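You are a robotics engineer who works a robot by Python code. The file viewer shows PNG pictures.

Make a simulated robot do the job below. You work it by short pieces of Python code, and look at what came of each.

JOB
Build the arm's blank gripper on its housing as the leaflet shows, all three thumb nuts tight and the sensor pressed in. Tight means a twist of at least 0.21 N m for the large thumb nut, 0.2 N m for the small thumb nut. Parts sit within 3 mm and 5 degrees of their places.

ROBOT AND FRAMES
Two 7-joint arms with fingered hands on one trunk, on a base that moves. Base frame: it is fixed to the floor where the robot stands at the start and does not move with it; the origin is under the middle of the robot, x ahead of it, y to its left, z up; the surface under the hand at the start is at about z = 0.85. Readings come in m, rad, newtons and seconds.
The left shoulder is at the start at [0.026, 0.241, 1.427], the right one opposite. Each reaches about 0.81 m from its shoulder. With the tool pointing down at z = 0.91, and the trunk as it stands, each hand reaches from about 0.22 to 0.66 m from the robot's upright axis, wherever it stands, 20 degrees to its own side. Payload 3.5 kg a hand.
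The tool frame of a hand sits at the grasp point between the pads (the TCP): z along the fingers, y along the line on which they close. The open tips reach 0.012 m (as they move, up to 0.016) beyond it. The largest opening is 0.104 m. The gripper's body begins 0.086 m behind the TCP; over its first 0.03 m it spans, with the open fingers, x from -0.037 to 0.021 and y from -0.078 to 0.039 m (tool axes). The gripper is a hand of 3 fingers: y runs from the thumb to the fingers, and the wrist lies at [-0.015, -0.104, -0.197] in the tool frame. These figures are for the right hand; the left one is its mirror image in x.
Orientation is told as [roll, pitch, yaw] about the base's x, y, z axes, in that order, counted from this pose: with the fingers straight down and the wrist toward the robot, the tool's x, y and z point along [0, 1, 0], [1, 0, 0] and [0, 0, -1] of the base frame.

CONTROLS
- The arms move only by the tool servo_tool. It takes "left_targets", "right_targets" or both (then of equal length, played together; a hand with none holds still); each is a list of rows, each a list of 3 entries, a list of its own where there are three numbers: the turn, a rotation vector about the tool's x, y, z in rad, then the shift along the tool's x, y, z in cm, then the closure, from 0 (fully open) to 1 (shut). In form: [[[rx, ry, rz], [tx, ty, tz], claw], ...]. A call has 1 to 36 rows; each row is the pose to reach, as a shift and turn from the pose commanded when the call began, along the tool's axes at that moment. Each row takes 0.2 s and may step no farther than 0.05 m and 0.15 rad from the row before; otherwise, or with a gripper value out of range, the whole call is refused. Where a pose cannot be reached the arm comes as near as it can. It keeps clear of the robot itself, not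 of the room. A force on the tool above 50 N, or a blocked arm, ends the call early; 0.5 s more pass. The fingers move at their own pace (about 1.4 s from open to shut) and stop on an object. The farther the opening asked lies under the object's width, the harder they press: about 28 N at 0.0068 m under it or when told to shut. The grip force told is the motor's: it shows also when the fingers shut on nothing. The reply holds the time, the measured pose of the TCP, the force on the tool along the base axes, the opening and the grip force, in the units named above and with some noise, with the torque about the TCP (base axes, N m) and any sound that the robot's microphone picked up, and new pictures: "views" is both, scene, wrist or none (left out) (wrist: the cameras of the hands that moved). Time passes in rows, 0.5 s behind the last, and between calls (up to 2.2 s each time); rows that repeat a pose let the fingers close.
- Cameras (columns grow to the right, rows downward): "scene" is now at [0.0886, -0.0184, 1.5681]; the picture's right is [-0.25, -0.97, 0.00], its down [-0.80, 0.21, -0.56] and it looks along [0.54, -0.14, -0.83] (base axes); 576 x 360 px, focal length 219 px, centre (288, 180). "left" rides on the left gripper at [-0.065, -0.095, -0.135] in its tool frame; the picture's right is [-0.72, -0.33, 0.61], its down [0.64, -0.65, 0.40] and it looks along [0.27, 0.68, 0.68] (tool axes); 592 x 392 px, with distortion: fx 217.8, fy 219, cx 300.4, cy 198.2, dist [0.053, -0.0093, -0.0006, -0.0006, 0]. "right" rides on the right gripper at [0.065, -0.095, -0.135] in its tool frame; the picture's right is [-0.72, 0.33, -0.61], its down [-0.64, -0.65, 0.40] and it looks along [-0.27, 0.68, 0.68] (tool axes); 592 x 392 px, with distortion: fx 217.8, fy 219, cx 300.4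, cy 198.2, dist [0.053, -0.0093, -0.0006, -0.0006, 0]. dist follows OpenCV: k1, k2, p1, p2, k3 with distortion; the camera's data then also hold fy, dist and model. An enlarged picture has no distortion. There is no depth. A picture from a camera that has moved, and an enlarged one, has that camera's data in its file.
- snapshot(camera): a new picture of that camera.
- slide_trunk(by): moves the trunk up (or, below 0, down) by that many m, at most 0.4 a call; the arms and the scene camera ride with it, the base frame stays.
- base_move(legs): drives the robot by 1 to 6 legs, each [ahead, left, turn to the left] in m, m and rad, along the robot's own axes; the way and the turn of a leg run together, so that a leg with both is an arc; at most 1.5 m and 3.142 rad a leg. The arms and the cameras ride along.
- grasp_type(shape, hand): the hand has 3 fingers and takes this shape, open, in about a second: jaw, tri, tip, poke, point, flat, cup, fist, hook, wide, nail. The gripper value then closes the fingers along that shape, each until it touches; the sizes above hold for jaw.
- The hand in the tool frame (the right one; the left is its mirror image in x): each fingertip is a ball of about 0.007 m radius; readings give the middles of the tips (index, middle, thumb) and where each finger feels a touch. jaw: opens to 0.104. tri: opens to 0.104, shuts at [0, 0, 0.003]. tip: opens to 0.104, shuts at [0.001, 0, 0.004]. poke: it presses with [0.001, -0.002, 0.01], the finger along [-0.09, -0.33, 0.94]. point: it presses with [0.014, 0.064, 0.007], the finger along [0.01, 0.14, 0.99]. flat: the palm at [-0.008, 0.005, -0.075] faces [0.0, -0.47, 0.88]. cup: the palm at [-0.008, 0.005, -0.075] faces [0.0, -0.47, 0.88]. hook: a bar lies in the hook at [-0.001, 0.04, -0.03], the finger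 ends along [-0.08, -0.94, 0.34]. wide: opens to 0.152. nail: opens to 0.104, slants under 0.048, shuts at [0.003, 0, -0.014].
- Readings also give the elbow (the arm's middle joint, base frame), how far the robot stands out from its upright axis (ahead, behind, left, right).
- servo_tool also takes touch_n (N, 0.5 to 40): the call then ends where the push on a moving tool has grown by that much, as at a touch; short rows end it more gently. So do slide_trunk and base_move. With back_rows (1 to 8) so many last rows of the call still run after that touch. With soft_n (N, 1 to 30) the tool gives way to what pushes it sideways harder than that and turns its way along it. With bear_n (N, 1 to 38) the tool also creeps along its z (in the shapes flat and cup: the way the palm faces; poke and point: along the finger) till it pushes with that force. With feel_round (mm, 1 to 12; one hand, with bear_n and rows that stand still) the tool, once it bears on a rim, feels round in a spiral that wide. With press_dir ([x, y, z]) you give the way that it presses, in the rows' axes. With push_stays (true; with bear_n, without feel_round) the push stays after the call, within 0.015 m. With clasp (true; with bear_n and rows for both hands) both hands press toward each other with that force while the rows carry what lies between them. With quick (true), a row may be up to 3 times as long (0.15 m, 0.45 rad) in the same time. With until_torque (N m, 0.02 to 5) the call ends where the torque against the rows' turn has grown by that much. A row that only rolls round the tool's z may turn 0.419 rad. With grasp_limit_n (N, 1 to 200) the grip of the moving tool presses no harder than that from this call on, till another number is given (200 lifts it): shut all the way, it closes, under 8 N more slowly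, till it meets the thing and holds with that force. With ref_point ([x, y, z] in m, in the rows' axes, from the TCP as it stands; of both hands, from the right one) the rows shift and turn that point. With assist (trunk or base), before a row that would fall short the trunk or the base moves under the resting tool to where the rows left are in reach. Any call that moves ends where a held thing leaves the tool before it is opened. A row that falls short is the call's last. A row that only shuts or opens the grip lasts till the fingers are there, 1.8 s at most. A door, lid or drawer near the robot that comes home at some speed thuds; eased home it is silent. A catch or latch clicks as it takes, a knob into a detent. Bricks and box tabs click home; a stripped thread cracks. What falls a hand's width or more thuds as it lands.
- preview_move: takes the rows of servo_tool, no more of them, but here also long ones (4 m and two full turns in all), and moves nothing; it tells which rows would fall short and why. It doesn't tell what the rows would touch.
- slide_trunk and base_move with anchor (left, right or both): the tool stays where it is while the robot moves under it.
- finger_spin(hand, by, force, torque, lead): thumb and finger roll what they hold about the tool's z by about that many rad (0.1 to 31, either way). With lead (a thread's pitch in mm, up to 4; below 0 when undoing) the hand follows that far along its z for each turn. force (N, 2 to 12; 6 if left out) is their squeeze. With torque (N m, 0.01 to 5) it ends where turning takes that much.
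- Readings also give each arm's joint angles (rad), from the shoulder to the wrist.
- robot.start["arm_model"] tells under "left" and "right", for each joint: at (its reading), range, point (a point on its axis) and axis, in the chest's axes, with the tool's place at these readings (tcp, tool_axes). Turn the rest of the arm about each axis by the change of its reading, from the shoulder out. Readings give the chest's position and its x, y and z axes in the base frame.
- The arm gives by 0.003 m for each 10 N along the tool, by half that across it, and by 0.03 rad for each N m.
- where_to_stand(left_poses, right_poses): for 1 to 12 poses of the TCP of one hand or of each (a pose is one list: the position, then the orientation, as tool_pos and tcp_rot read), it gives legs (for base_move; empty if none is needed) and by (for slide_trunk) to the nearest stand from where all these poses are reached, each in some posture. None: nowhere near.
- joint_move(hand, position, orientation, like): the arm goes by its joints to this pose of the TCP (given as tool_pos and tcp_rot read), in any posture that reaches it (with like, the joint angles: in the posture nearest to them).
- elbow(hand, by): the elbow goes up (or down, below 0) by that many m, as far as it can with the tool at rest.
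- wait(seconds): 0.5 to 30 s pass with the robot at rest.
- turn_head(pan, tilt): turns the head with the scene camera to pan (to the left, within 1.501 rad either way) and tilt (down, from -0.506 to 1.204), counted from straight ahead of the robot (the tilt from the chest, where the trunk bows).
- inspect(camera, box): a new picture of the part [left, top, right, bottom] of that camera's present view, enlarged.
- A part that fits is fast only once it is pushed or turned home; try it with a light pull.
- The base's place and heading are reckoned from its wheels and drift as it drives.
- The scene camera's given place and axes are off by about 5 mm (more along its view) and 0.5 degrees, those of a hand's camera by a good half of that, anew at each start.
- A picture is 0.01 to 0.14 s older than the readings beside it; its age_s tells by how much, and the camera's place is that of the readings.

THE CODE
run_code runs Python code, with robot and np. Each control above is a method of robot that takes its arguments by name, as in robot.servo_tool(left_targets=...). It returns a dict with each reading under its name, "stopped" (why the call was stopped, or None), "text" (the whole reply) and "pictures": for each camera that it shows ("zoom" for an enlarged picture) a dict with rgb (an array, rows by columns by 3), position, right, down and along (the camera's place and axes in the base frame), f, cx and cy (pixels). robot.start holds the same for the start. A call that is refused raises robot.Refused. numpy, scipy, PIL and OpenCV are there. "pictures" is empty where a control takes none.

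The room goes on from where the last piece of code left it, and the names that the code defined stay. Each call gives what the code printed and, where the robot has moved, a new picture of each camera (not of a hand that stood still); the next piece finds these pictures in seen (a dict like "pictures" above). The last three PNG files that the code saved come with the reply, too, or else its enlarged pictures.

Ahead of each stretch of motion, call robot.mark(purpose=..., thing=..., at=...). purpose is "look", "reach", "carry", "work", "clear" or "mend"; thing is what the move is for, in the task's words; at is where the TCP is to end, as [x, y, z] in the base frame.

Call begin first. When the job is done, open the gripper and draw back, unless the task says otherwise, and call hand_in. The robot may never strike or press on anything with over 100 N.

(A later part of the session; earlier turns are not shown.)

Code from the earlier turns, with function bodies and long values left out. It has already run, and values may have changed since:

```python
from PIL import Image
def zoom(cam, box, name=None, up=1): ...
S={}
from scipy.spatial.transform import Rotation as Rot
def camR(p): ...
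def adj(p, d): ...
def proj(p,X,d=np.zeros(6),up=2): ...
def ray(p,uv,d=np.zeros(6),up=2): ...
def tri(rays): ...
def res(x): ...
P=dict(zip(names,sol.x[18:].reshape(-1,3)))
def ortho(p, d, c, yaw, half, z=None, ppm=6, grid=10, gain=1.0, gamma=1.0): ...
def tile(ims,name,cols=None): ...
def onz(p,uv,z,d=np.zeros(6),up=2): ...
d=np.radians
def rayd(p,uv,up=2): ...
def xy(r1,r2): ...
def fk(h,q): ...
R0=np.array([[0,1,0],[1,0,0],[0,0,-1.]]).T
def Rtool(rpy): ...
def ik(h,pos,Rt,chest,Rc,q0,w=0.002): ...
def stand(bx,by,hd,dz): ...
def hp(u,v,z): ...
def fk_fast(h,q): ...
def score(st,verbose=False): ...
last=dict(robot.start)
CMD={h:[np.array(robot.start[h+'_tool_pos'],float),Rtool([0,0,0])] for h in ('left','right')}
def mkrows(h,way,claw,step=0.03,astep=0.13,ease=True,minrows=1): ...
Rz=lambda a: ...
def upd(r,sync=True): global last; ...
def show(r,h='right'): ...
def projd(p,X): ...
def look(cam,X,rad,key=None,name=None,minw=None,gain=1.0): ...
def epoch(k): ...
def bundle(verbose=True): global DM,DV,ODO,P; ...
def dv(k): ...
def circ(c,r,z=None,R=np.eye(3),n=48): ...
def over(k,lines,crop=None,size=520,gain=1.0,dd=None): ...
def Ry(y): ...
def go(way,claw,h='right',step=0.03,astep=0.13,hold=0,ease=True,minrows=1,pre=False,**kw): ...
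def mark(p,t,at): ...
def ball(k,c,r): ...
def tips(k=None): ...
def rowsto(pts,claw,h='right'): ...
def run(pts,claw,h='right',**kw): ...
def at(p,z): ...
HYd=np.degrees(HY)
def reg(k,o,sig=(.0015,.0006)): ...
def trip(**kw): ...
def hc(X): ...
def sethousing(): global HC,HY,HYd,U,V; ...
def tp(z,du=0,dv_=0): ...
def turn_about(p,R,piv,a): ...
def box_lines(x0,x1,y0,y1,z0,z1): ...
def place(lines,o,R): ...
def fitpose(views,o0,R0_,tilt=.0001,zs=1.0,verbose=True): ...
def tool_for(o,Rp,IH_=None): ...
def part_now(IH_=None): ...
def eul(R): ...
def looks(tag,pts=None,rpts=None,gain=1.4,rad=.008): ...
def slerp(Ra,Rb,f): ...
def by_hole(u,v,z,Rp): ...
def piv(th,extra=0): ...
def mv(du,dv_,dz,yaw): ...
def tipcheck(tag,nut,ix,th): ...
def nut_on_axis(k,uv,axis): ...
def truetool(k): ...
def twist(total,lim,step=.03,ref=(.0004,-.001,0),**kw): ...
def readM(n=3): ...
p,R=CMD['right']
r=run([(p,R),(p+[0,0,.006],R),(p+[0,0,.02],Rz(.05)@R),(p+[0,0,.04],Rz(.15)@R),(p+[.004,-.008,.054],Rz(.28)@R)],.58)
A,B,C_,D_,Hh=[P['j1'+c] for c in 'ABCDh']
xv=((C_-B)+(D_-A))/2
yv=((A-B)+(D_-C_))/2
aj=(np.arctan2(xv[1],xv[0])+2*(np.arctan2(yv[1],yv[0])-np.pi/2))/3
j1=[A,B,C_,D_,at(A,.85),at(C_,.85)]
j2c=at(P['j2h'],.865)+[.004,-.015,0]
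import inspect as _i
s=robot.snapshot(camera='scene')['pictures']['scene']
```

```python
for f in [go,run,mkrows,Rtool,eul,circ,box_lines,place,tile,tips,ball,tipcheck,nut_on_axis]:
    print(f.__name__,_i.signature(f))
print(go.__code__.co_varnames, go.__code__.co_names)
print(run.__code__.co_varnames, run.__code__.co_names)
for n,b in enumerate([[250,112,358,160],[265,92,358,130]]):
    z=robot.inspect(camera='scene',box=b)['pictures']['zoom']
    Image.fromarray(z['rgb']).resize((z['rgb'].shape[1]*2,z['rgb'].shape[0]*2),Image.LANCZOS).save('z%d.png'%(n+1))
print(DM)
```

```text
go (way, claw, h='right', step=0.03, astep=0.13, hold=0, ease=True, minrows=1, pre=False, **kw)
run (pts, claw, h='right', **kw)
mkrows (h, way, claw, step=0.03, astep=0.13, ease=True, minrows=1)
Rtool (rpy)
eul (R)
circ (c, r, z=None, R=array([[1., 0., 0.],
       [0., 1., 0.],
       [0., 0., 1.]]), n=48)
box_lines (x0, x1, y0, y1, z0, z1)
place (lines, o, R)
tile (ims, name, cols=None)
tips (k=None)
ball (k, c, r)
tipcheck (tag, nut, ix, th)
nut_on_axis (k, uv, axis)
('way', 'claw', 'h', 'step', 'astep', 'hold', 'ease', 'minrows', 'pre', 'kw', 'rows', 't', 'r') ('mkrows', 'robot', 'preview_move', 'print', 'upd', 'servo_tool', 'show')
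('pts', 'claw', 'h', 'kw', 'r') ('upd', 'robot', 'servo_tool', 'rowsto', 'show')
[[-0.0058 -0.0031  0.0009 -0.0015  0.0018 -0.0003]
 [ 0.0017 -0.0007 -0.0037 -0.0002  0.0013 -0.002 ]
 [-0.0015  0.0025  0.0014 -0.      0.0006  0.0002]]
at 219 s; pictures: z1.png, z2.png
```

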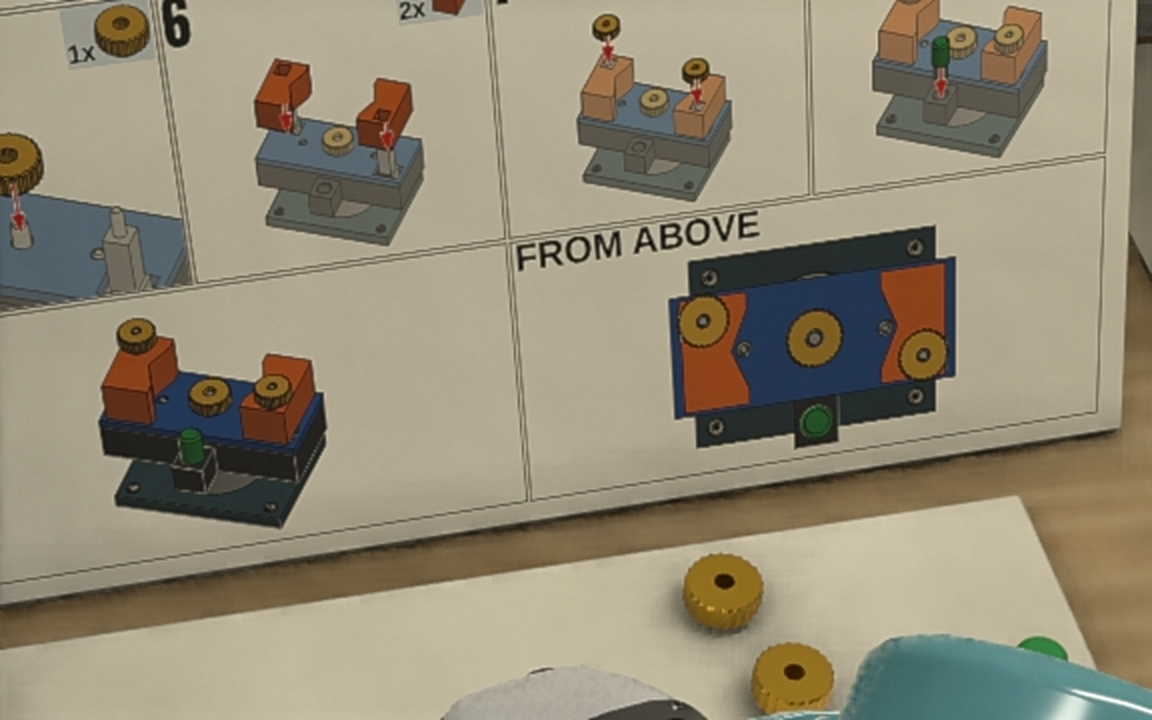

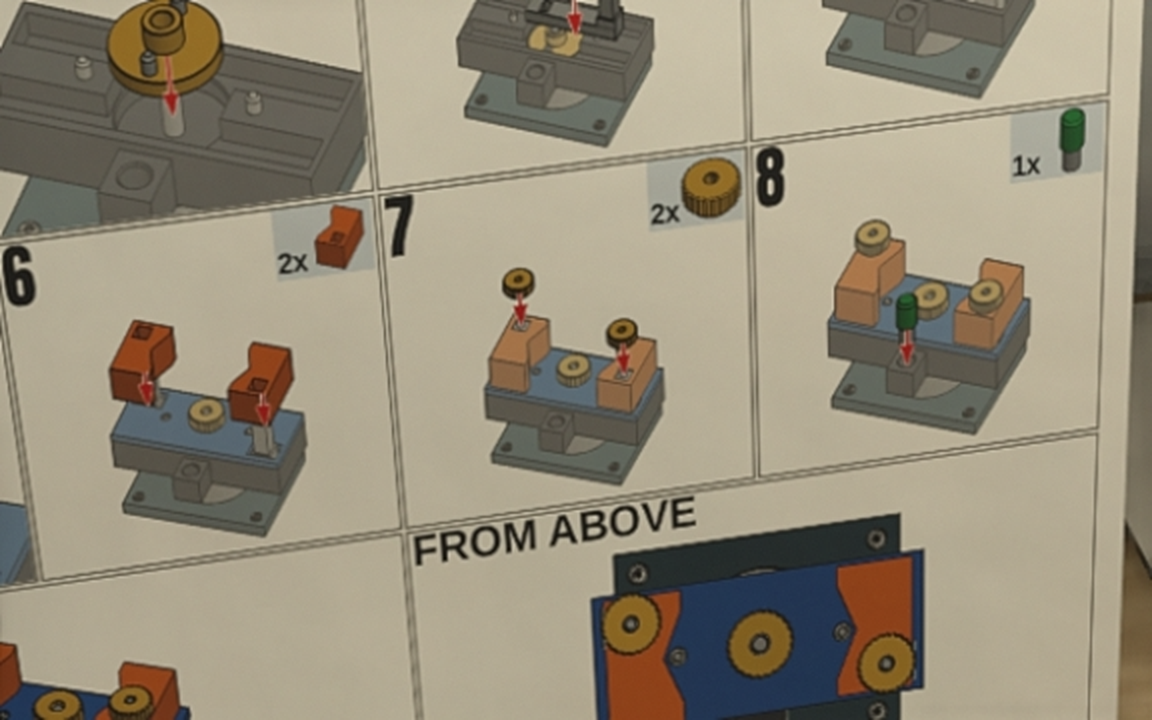

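```python
JM=dict(A=(-10.7,10.6),B=(-10.8,-43),C=(20.8,-43),D=(20.7,10.6))
Rj=Rz(d(-155.9)); oj=np.array([0.456,-0.200,0.8793])
g1=oj+Rj@np.array([7.5,-16.2,0])/1000; g1[2]=0.8686
print(g1,hc(g1))
hov=at(g1,0.935)
mark('reach','orange jaw (right)',g1)
r=upd(robot.grasp_type(shape='jaw',hand='right')); show(r)
way=[(np.array([0.440,-0.115,0.990]),Ry(62)),(np.array([0.4425,-0.175,0.975]),Ry(102)),(hov,Ry(114.1))]
r=go(way,(0.0,0.37),pre=True,hold=1)
print(r['right_fingertips'])
JP=[oj+Rj@np.array([*JM[k],0])/1000 for k in 'ABCD']
look('right',JP+[P['NR'],P['FR']],.015,'R46_a','z1.png',gain=1.3)
look('scene',JP+[P['NR'],P['PR'],hov+[0,0,.05]],.02,'S46_a','z2.png',gain=1.4)
look('left',JP+[P['NR'],P['PR'],hov+[0,0,.05]],.02,'L46_a','z3.png',gain=1.4)
```

```text
[ 0.4425 -0.1883  0.8686] [ -22.2  -135.37  868.6 ]
t 220.0 stop None pos [0.4362, -0.0614, 0.9794] rot [ 0.11 -0.17 23.03] F [1.2, -0.5, 0.7] M [0.01, 0.02, 0.02] gap 0.094 grip 0.1
t 223.4 stop None pos [0.4398, -0.1867, 0.937] rot [  0.23  -0.06 114.31] F [0.5, 0.0, 0.2] M [-0.01, 0.0, -0.01] gap 0.0668 grip 0.0
   | right joints allow a turn about the tool's z of: [2.793, -3.316]
[[0.0055, 0.04, 0.0041], [-0.0111, 0.0402, 0.004], [0.0001, -0.0407, 0.0029]]
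at 223 s; pictures: scene, right, z1.png, z2.png, z3.png
```

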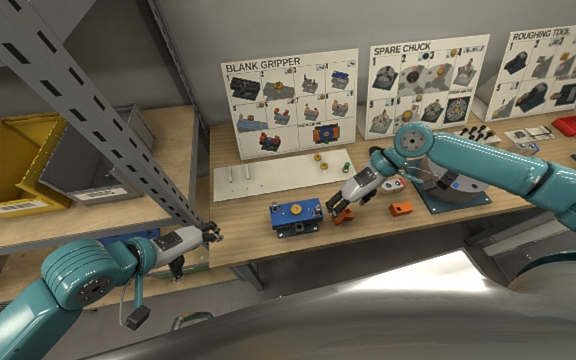

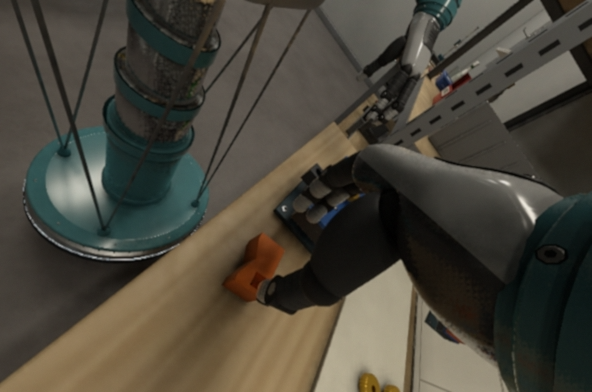

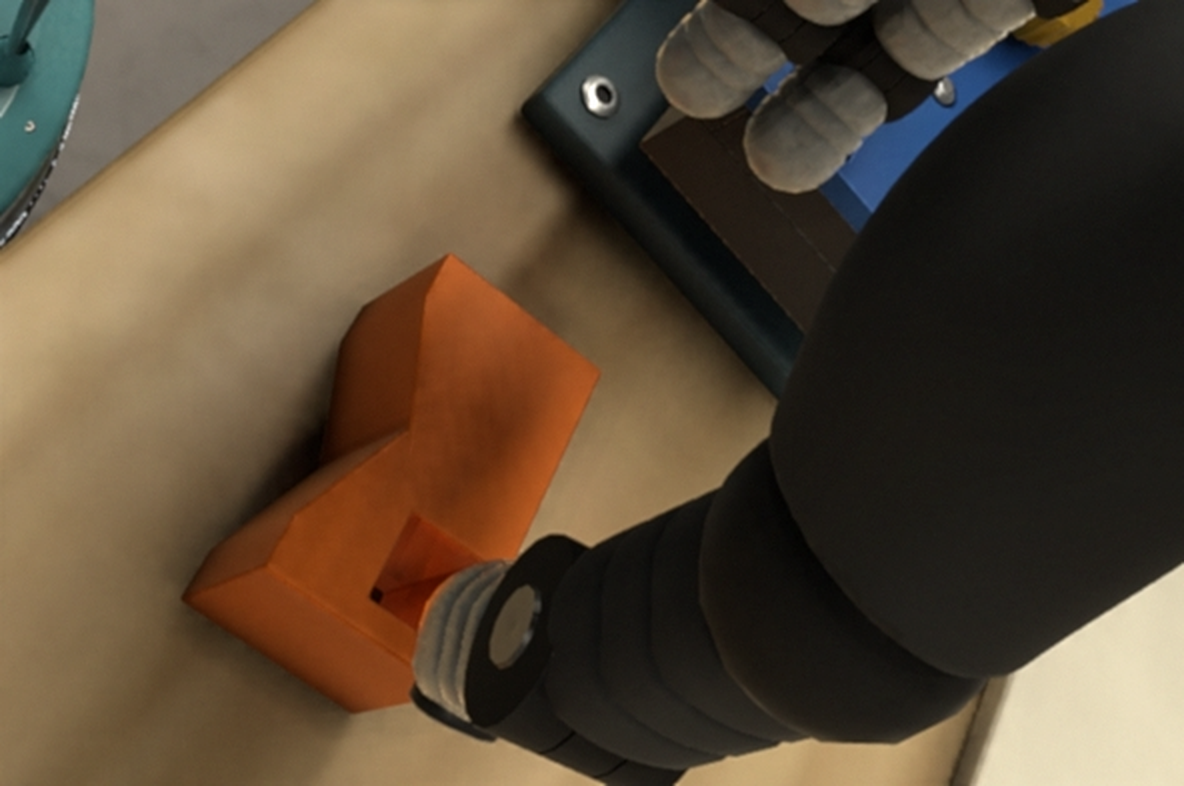

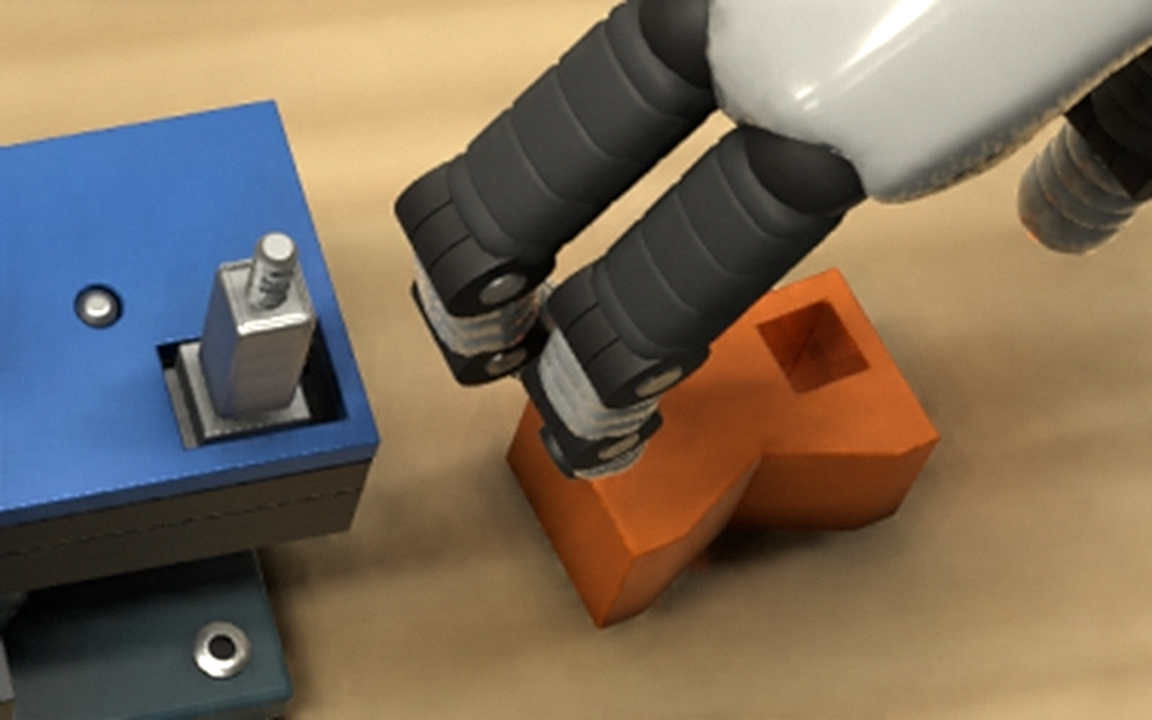

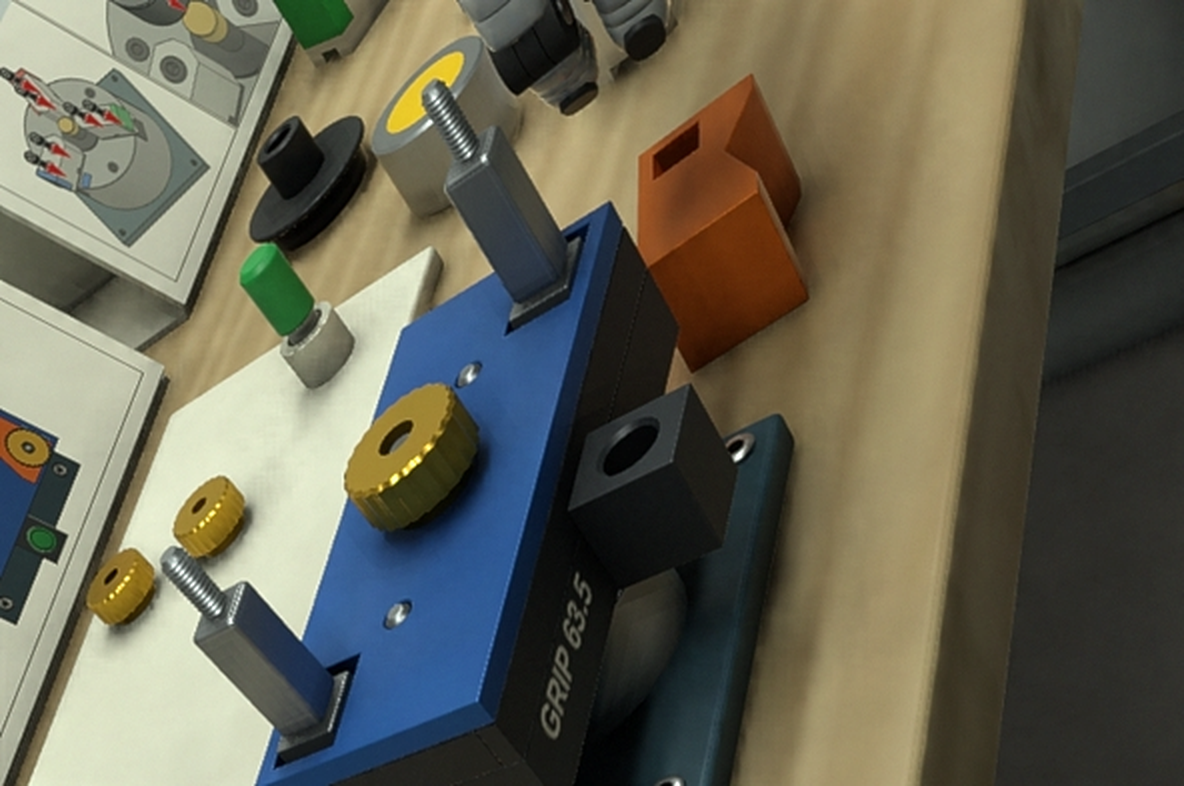

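```python
H_=28.7
def JJ(k,top=True): return (*JM[k],0 if top else -H_)
reg('S46_a',dict(pinR=(97,305),scrR=(222,649),PR=(277,247)))
reg('L46_a',dict(pinR=(469,374),pinL=(397,613),sock=(630,447),scrR=(738,446)))
vR=[(JJ('C'),(450,254)),(JJ('B'),(599,374)),(JJ('D'),(268,565)),(JJ('D',0),(182,599)),(JJ('A',0),(353,712))]
vS=[(JJ('A'),(837,268)),(JJ('D'),(938,437)),(JJ('C'),(638,556)),(JJ('C',0),(601,627)),(JJ('B',0),(507,457))]
vL=[(JJ('A'),(638,157)),(JJ('D'),(752,74)),(JJ('C'),(757,190)),(JJ('C',0),(808,297)),(JJ('B',0),(692,371))]
for v in [{'R46_a':vR},{'S46_a':vS},{'L46_a':vL},{'S46_a':vS,'L46_a':vL}]:
    o_,R_=fitpose(v,oj,Rj,zs=.0005 if len(v)==1 else 1); print(list(v),o_,eul(R_) if 0 else np.degrees(np.arctan2(R_[1,0],R_[0,0])))
oR,RR=fitpose({'R46_a':vR},oj,Rj); print(oR)
p,R=CMD['right']
for uv,x in [((548,295),.006),((396,207),-.011),((541,430),.006),((414,285),-.011)]:
    c,v=ray(S['S46_a'],uv,dv('S46_a')); n=R[:,0]; t=((p+n*x-c)@n)/(v@n); X=c+t*v; print(uv,np.round(R.T@(X-p)*1000,1),hc(X))
print('holes',[np.round(RR.T@(onz(S['R46_a'],uv,oR[2],dv('R46_a'))-oR)*1000,1) for uv in [(416,513),(370,594)]])
print('holes',[np.round(R_.T@(onz(S['S46_a'],uv,o_[2],dv('S46_a'))-o_)*1000,1) for uv in [(758,324),(830,300),(868,370),(795,393)]])
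```

```text
S46_a e [ 0.0001 -0.      0.0001 -0.      0.0001  0.0001] res [1.3 1.1 0.6]
L46_a e [ 0.0001 -0.0007 -0.0002 -0.0002 -0.0002  0.    ] res [1.3 1.6 1.4 3.5]
shift mm [ 1.1502 -1.7566 -0.4401] rot deg [-0.0001  0.     -0.4278] res [0.9 2.8 4.8 1.2 1.5]
['R46_a'] [ 0.4572 -0.2018  0.8789] -156.32780778463902
shift mm [ 0.0865 -0.4234 -0.1058] rot deg [0.     0.     0.0162] res [1.3 2.7 3.3 1.2 1.1]
['S46_a'] [ 0.4561 -0.2004  0.8792] -155.88381479038955
shift mm [ 1.3257 -1.9262  0.1009] rot deg [-0.      0.      0.0535] res [1.4 0.9 1.4 0.7 1.2]
['L46_a'] [ 0.4573 -0.2019  0.8794] -155.84654894716473
shift mm [-0.2587 -0.1185  1.0266] rot deg [0.     0.0001 0.0482] res [2.6 3.3 3.3 0.7 2.  2.1 0.7 2.7 1.2 0.1]
['S46_a', 'L46_a'] [ 0.4557 -0.2001  0.8803] -155.8518338810147
shift mm [ 1.3021 -1.1141 -1.7699] rot deg [-0.0001  0.     -0.4247] res [0.9 1.  4.2 1.9 0.8]
[ 0.4573 -0.2011  0.8775]
(548, 295) [  6.   55.6 -45.5] [-40.62 -79.71 982.57]
(396, 207) [-11.   69.6 -49.8] [-26.52 -62.78 986.83]
(541, 430) [ 6.  47.5  2.9] [-39.3  -87.66 934.18]
(414, 285) [-11.   62.6 -22. ] [-25.32 -69.67 958.97]
holes [array([ 5.6, -6.9,  0. ]), array([ 6. ,  5.8, -0. ])]
holes [array([-6.4, -6.1, -0. ]), array([-5.8,  6.5,  0. ]), array([6.9, 5.8, 0. ]), array([ 6.1, -6.7, -0. ])]
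at 223 s; pictures: none, as the robot has not moved
```

```python
pt,Rt=truetool('R46_a')
pt=p-(oR-np.array([0.456,-0.2003,0.8795]))
K=pt+R@np.array([-.003,.055,-.03])
look('left',[K],.028,'L46_k','z1.png',gain=1.8); look('scene',[K],.028,'S46_k','z2.png',gain=1.8)
ls=[]
for y in (.055,.060,.065):
    ls.append(np.array([pt+R@np.array([x,y,z]) for x,z in [(-.02,-.06),(-.02,-.02),(.015,-.02),(.015,-.06),(-.02,-.06)]]))
tile([over('L46_k',ls,gain=1.8,size=600),over('S46_k',ls,gain=1.8,size=600)],'z3.png')
```

```text
at 223 s; pictures: z1.png, z2.png, z3.png
```

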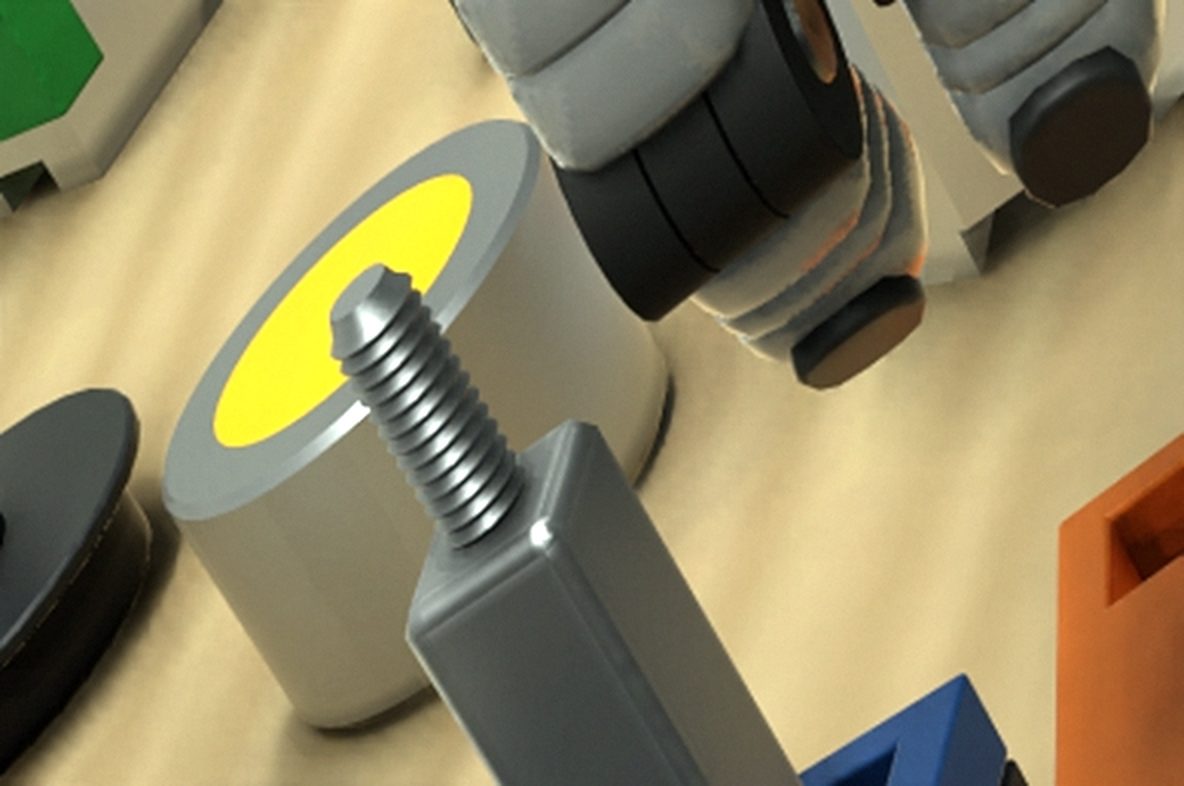

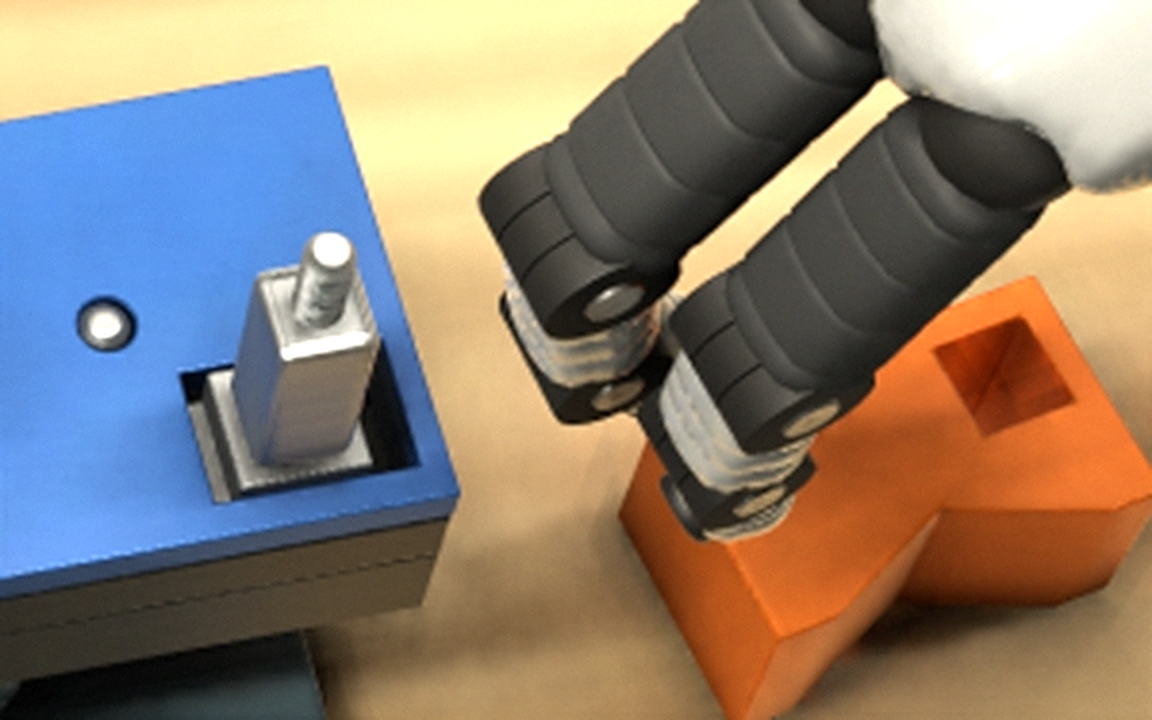

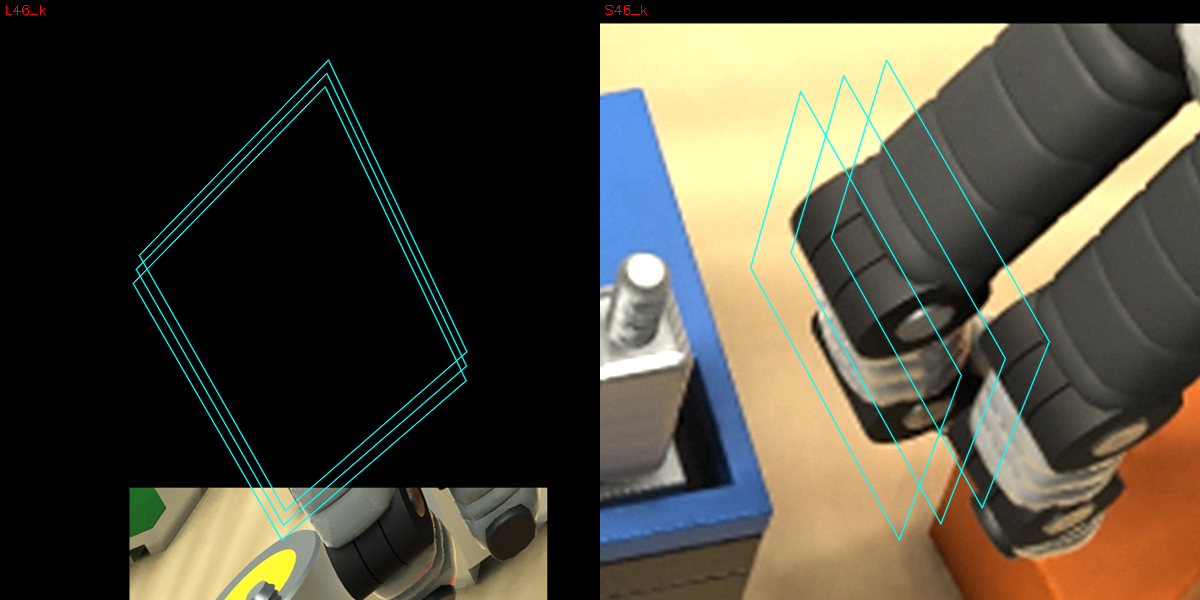

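```python
p,R=CMD['right']
Rg=Ry(114.0)
oRR=np.array([0.4572,-0.2014,0.8780])   # jaw origin as the hand's own readings place it
tg=oRR+Rz(d(-156.1))@np.array([7.5,-16.2+1.0,0])/1000; tg[2]=oRR[2]-0.0100
print(tg-p)
r=go([(at(tg,p[2]-0.015),Rg),(tg,Rg)],0.42,step=.006,touch_n=3,hold=1)
print(r['right_fingertips'],r.get('right_touch'))
look('right',JP,.015,'R47_a','z1.png',gain=1.5)
look('scene',JP+[P['NR'],P['PR']],.012,'S47_a','z2.png',gain=1.5)
look('left',JP+[P['NR'],P['PR']],.012,'L47_a','z3.png',gain=1.5)
```

```text
[ 0.0044 -0.0038 -0.069 ]
t 226.8 stop None pos [0.4475, -0.1914, 0.8671] rot [ -0.06   0.17 113.96] F [0.1, 0.3, 0.3] M [0.02, 0.04, 0.01] gap 0.0591 grip 0.0
   | right joints allow a turn about the tool's z of: [2.967, -3.316]
[[0.0059, 0.0366, 0.0045], [-0.0109, 0.0367, 0.0042], [-0.0005, -0.0384, 0.003]] None
at 227 s; pictures: scene, right, z1.png, z2.png, z3.png
```

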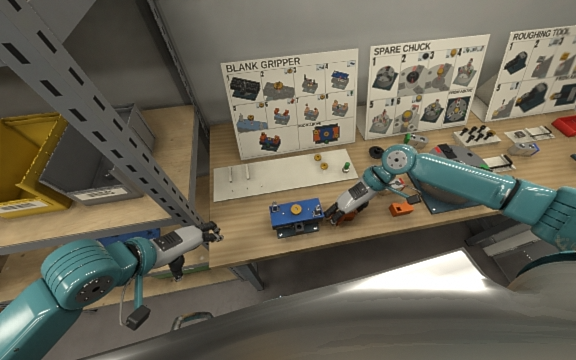

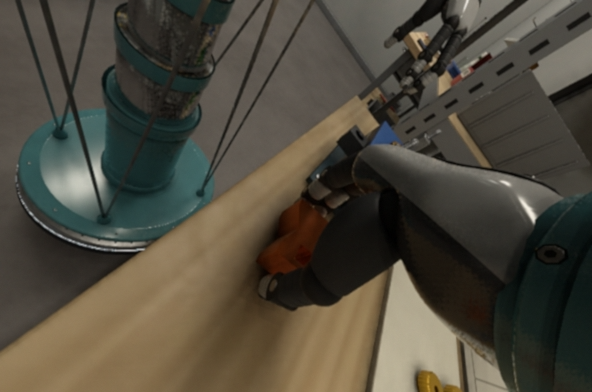

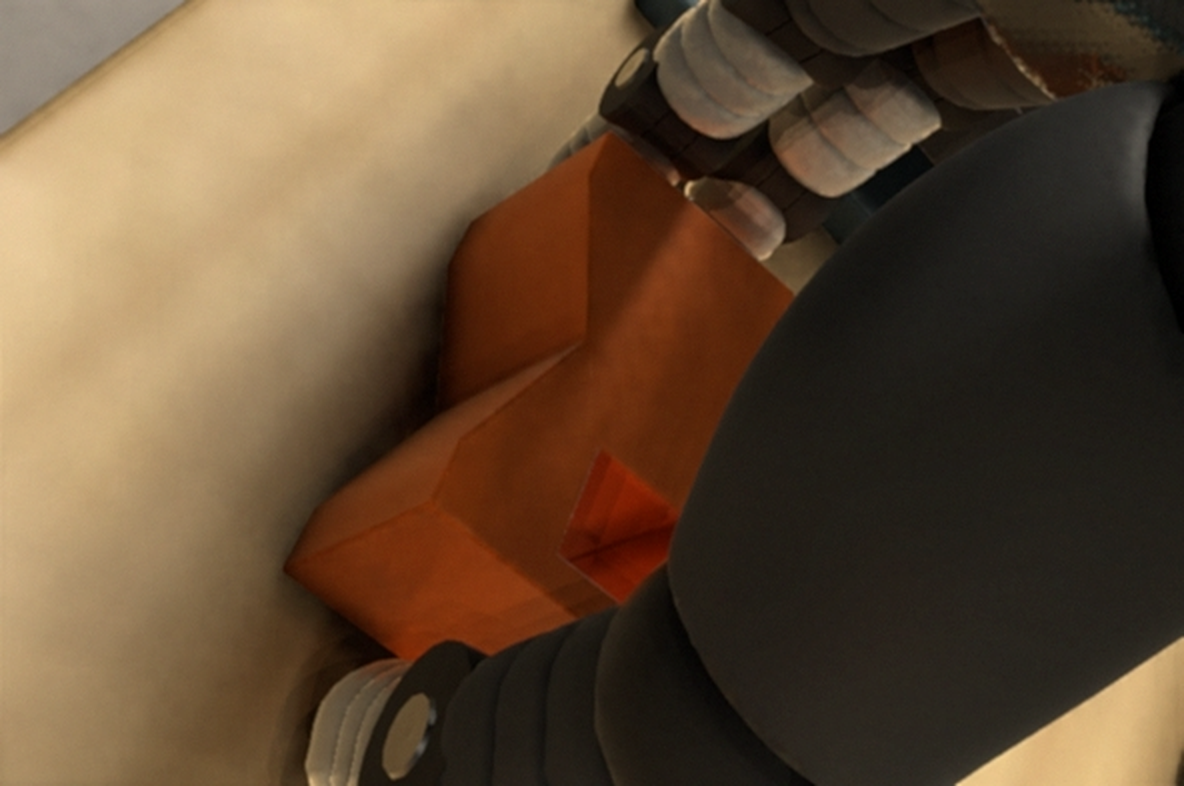

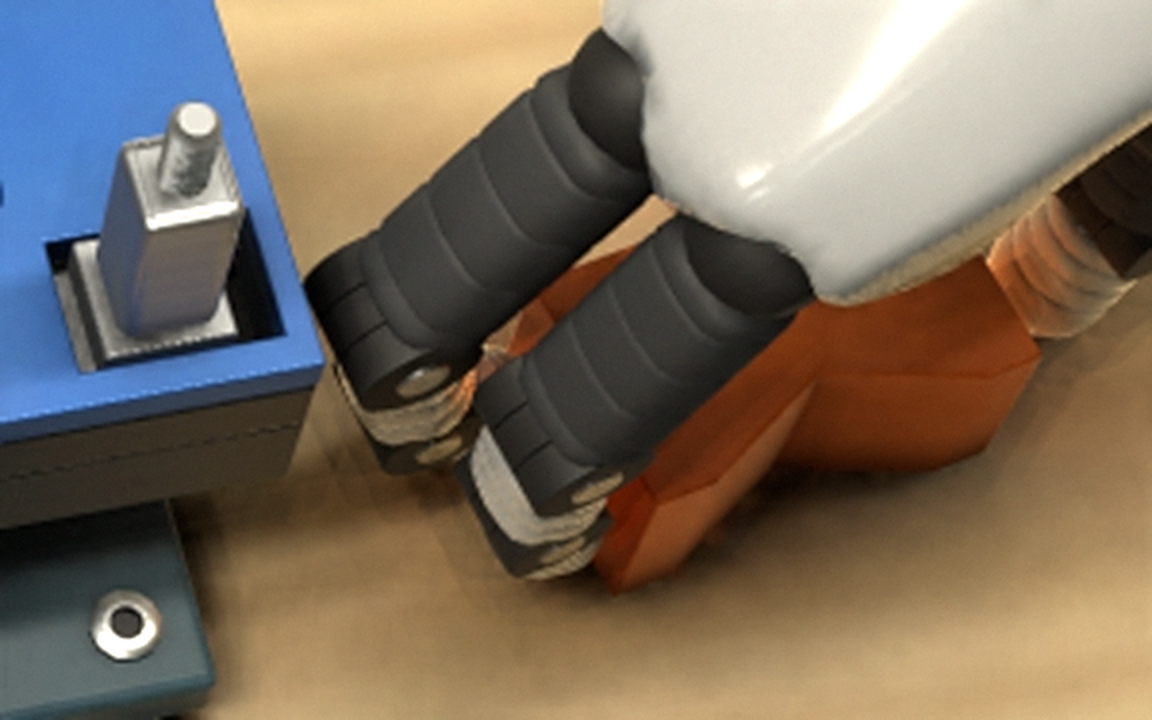

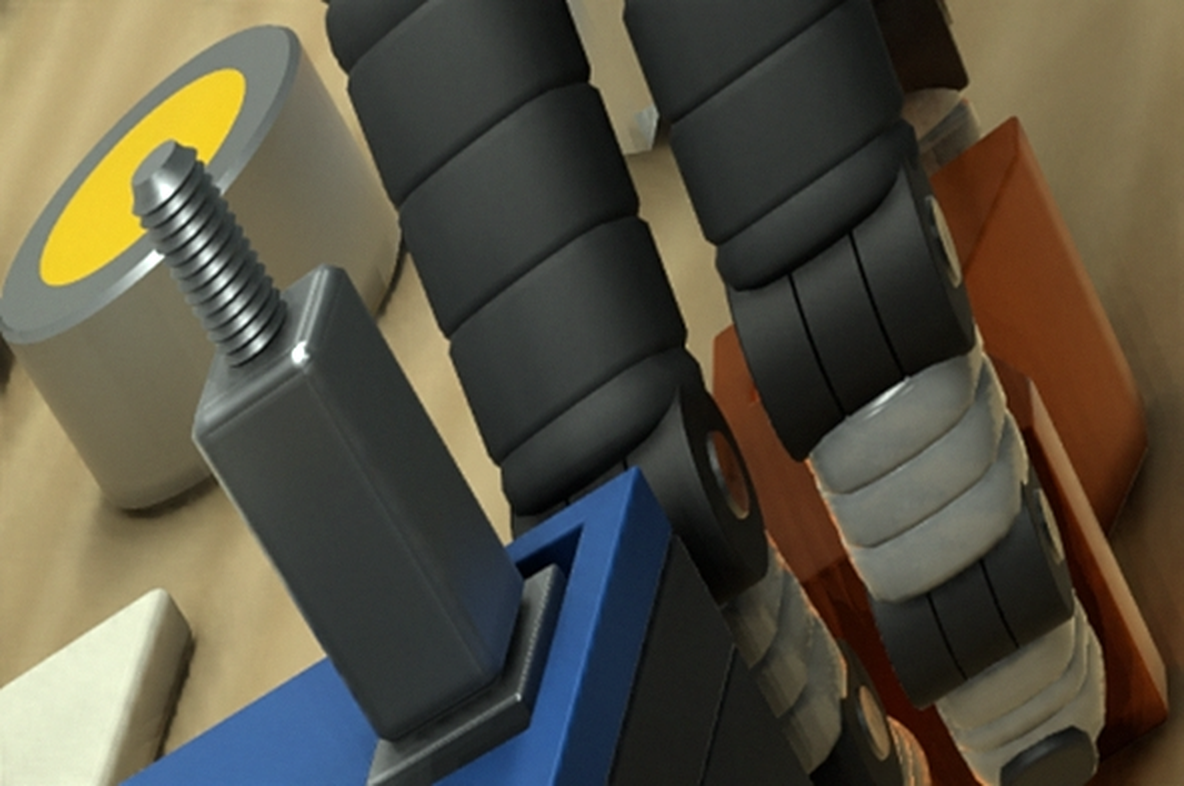

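```python
vR=[(JJ('C'),(611,131)),(JJ('D'),(433,501)),(JJ('D',0),(283,570)),(JJ('C',0),(470,222)),((6.2,6.2,0),(557,553)),((6.2,-6.2,0),(603,449))]
oR,RR=fitpose({'R47_a':vR[:3]+vR[4:]},oj,Rj)
p,R=CMD['right']
print('jaw origin in tool',np.round(R.T@(oR-p)*1000,1),'face centre',np.round(R.T@(oR+RR@np.array([5,-16.2,-14.3])/1000-p)*1000,1),'heading',np.degrees(np.arctan2(RR[1,0],RR[0,0]))+360-90)
```

```text
shift mm [ 2.834  -2.6995  0.0681] rot deg [-0.0001 -0.     -0.2601] res [1.9 4.4 3.1 1.8 4.2]
jaw origin in tool [ -5.8 -15.  -12.2] face centre [-0.8  1.3  2. ] heading 113.83989899096773
at 227 s; pictures: none, as the robot has not moved
```

```python
p,R=CMD['right']
r=run([(p,R)]*2,1.0,grasp_limit_n=12); print(r['right_fingertips'],r.get('right_touch'))
look('right',JP,.015,'R48_a','z1.png',gain=1.5)
look('scene',JP+[P['NR'],P['PR']],.012,'S48_a','z2.png',gain=1.5)
```

```text
t 228.2 stop None pos [0.4474, -0.1913, 0.8672] rot [ -0.06   0.17 113.96] F [0.2, -0.1, -0.1] M [-0.01, -0.03, -0.03] gap 0.0479 grip 12.4
   | right_touch: [[0.0058, 0.0264, 0.0046], [-0.0117, 0.0269, 0.0043], [0.0003, -0.0267, 0.0023]]
   | right joints allow a turn about the tool's z of: [2.967, -3.316]
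[[0.0059, 0.0317, 0.0038], [-0.0114, 0.0324, 0.0048], [-0.0003, -0.0318, 0.0026]] [[0.0058, 0.0264, 0.0046], [-0.0117, 0.0269, 0.0043], [0.0003, -0.0267, 0.0023]]
at 228 s; pictures: scene, right, z1.png, z2.png
```

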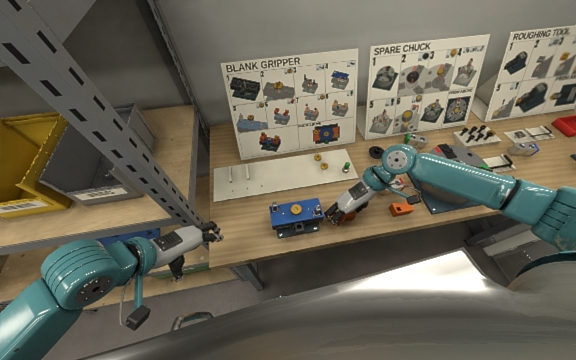

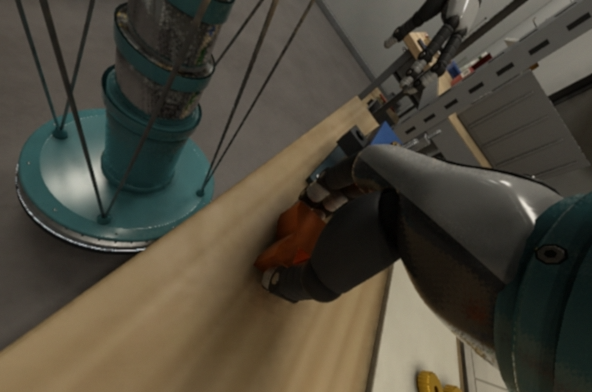

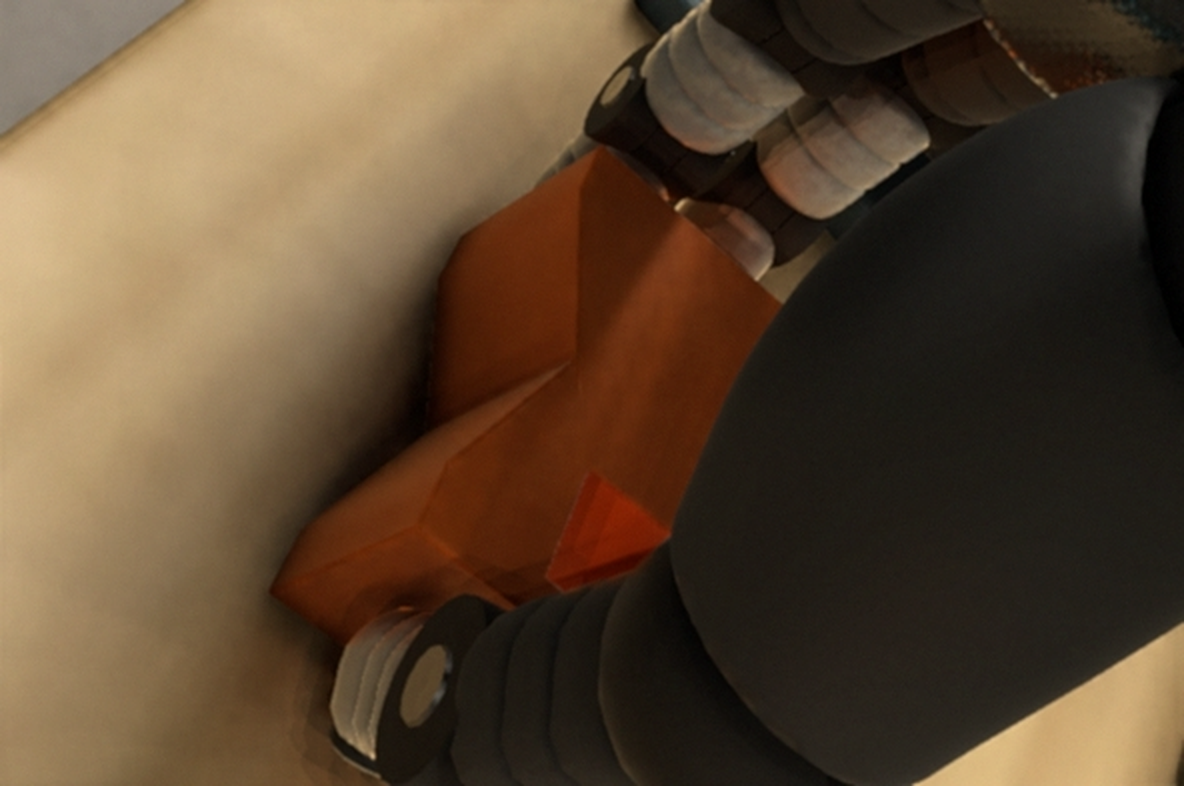

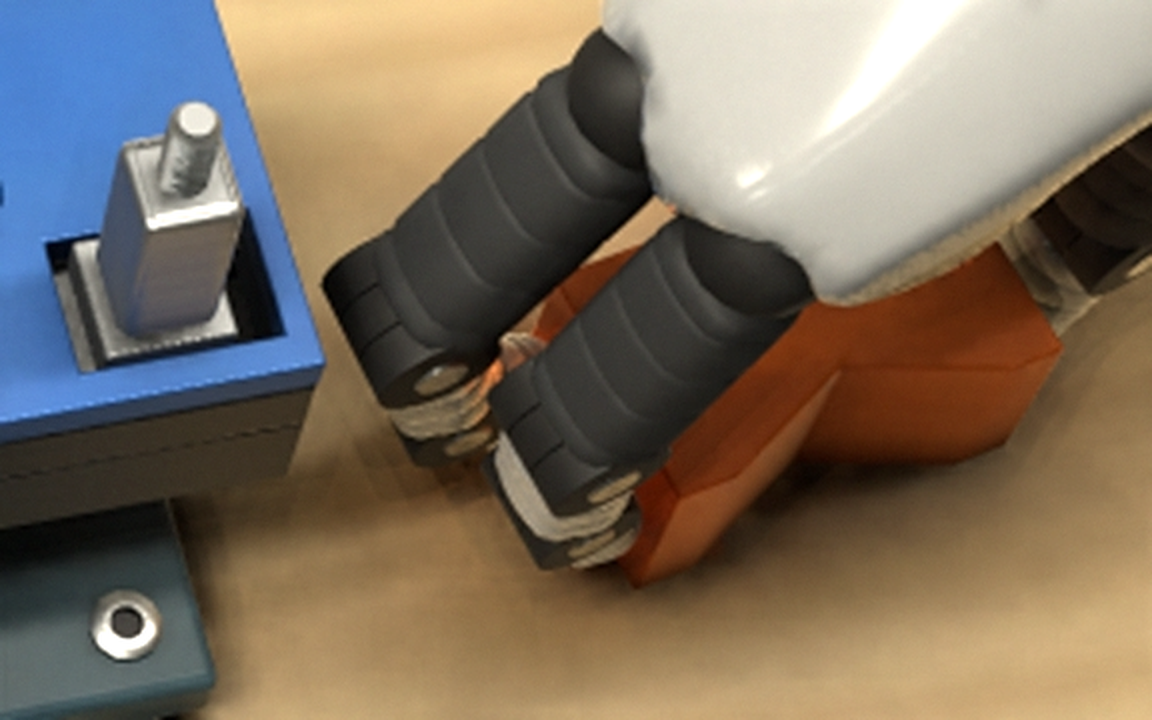

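```python
vR=[(JJ('C'),(601,148)),(JJ('D'),(420,528)),(JJ('D',0),(270,591)),((6.2,6.2,0),(546,577)),((6.2,-6.2,0),(592,472))]
oR,RR=fitpose({'R48_a':vR},oj,Rj)
p,R=CMD['right']
IH=(R.T@(oR-p),R.T@RR); print(IH[0]*1000,np.degrees(Rot.from_matrix(R0.T@Rz(d(-90)).T@IH[1].T).as_rotvec()) if 0 else '')
pR=hp(-15.9,-52.9,0.9925); RpR=Rz(d(HYd+90))
th,Rh=tool_for(pR,RpR); print(th,eul(Rh))
way=[(p+[0.001,-0.003,0.045],R),(p+[0.002,-0.002,0.095],Ry(100)),(np.array([0.447,-0.160,0.986]),Ry(72)),(np.array([0.446,-0.120,0.986]),Ry(36)),(th,Rh)]
rows=mkrows('right',way,1.0); print(len(rows)); print(robot.preview_move(right_targets=rows)['text'])
```

```text
shift mm [ 3.9668 -4.8337 -0.6925] rot deg [-0.0001 -0.     -0.1501] res [1.8 3.3 3.2 1.4 3.5]
[ -5.9988 -17.5052 -11.3491] 
[ 0.445  -0.0967  0.9811] [-179.83    0.06  103.53]
16
every row is in reach
right fingertips at the last pose, as now bent (base frame): [[0.475, -0.084, 0.978], [0.479, -0.101, 0.978], [0.414, -0.105, 0.979]]
at 228 s; pictures: scene
```

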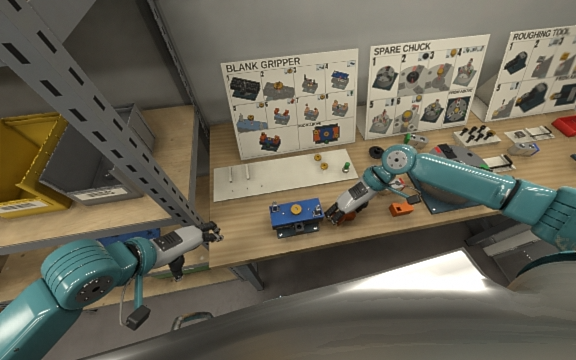

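```python
off=np.array([0.0026,-0.0022,0])
way[-1]=(th+off,Rh)
mark('carry','orange jaw (right)',at(th,0.9325))
r=go(way,1.0,hold=1)
print(r['right_fingertips'])
JP2=[pR+RpR@np.array([*JM[k],z])/1000 for k in 'ABCD' for z in (0,-H_)]
looks(49,JP2+[P['PR']-[0,0,.04],P['pinR'],P['sock']],JP2+[P['sock'],P['scrR'],P['pinR']],gain=1.5,rad=.006)
```

```text
t 232.0 stop None pos [0.4466, -0.1003, 0.9814] rot [ 0.11  0.17 13.52] F [0.4, -0.4, -0.3] M [-0.02, 0.02, 0.02] gap 0.0478 grip 12.1
   | right_touch: [[0.0067, 0.0265, 0.0038], [-0.0105, 0.0265, 0.0044], [0.0012, -0.0276, 0.0036]]
   | right joints allow a turn about the tool's z of: [0.524, -4.712]
[[0.0059, 0.0317, 0.0038], [-0.0114, 0.0324, 0.0048], [0.0007, -0.0323, 0.0031]]
at 232 s; pictures: scene, right, z1.png, z2.png, z3.png
```

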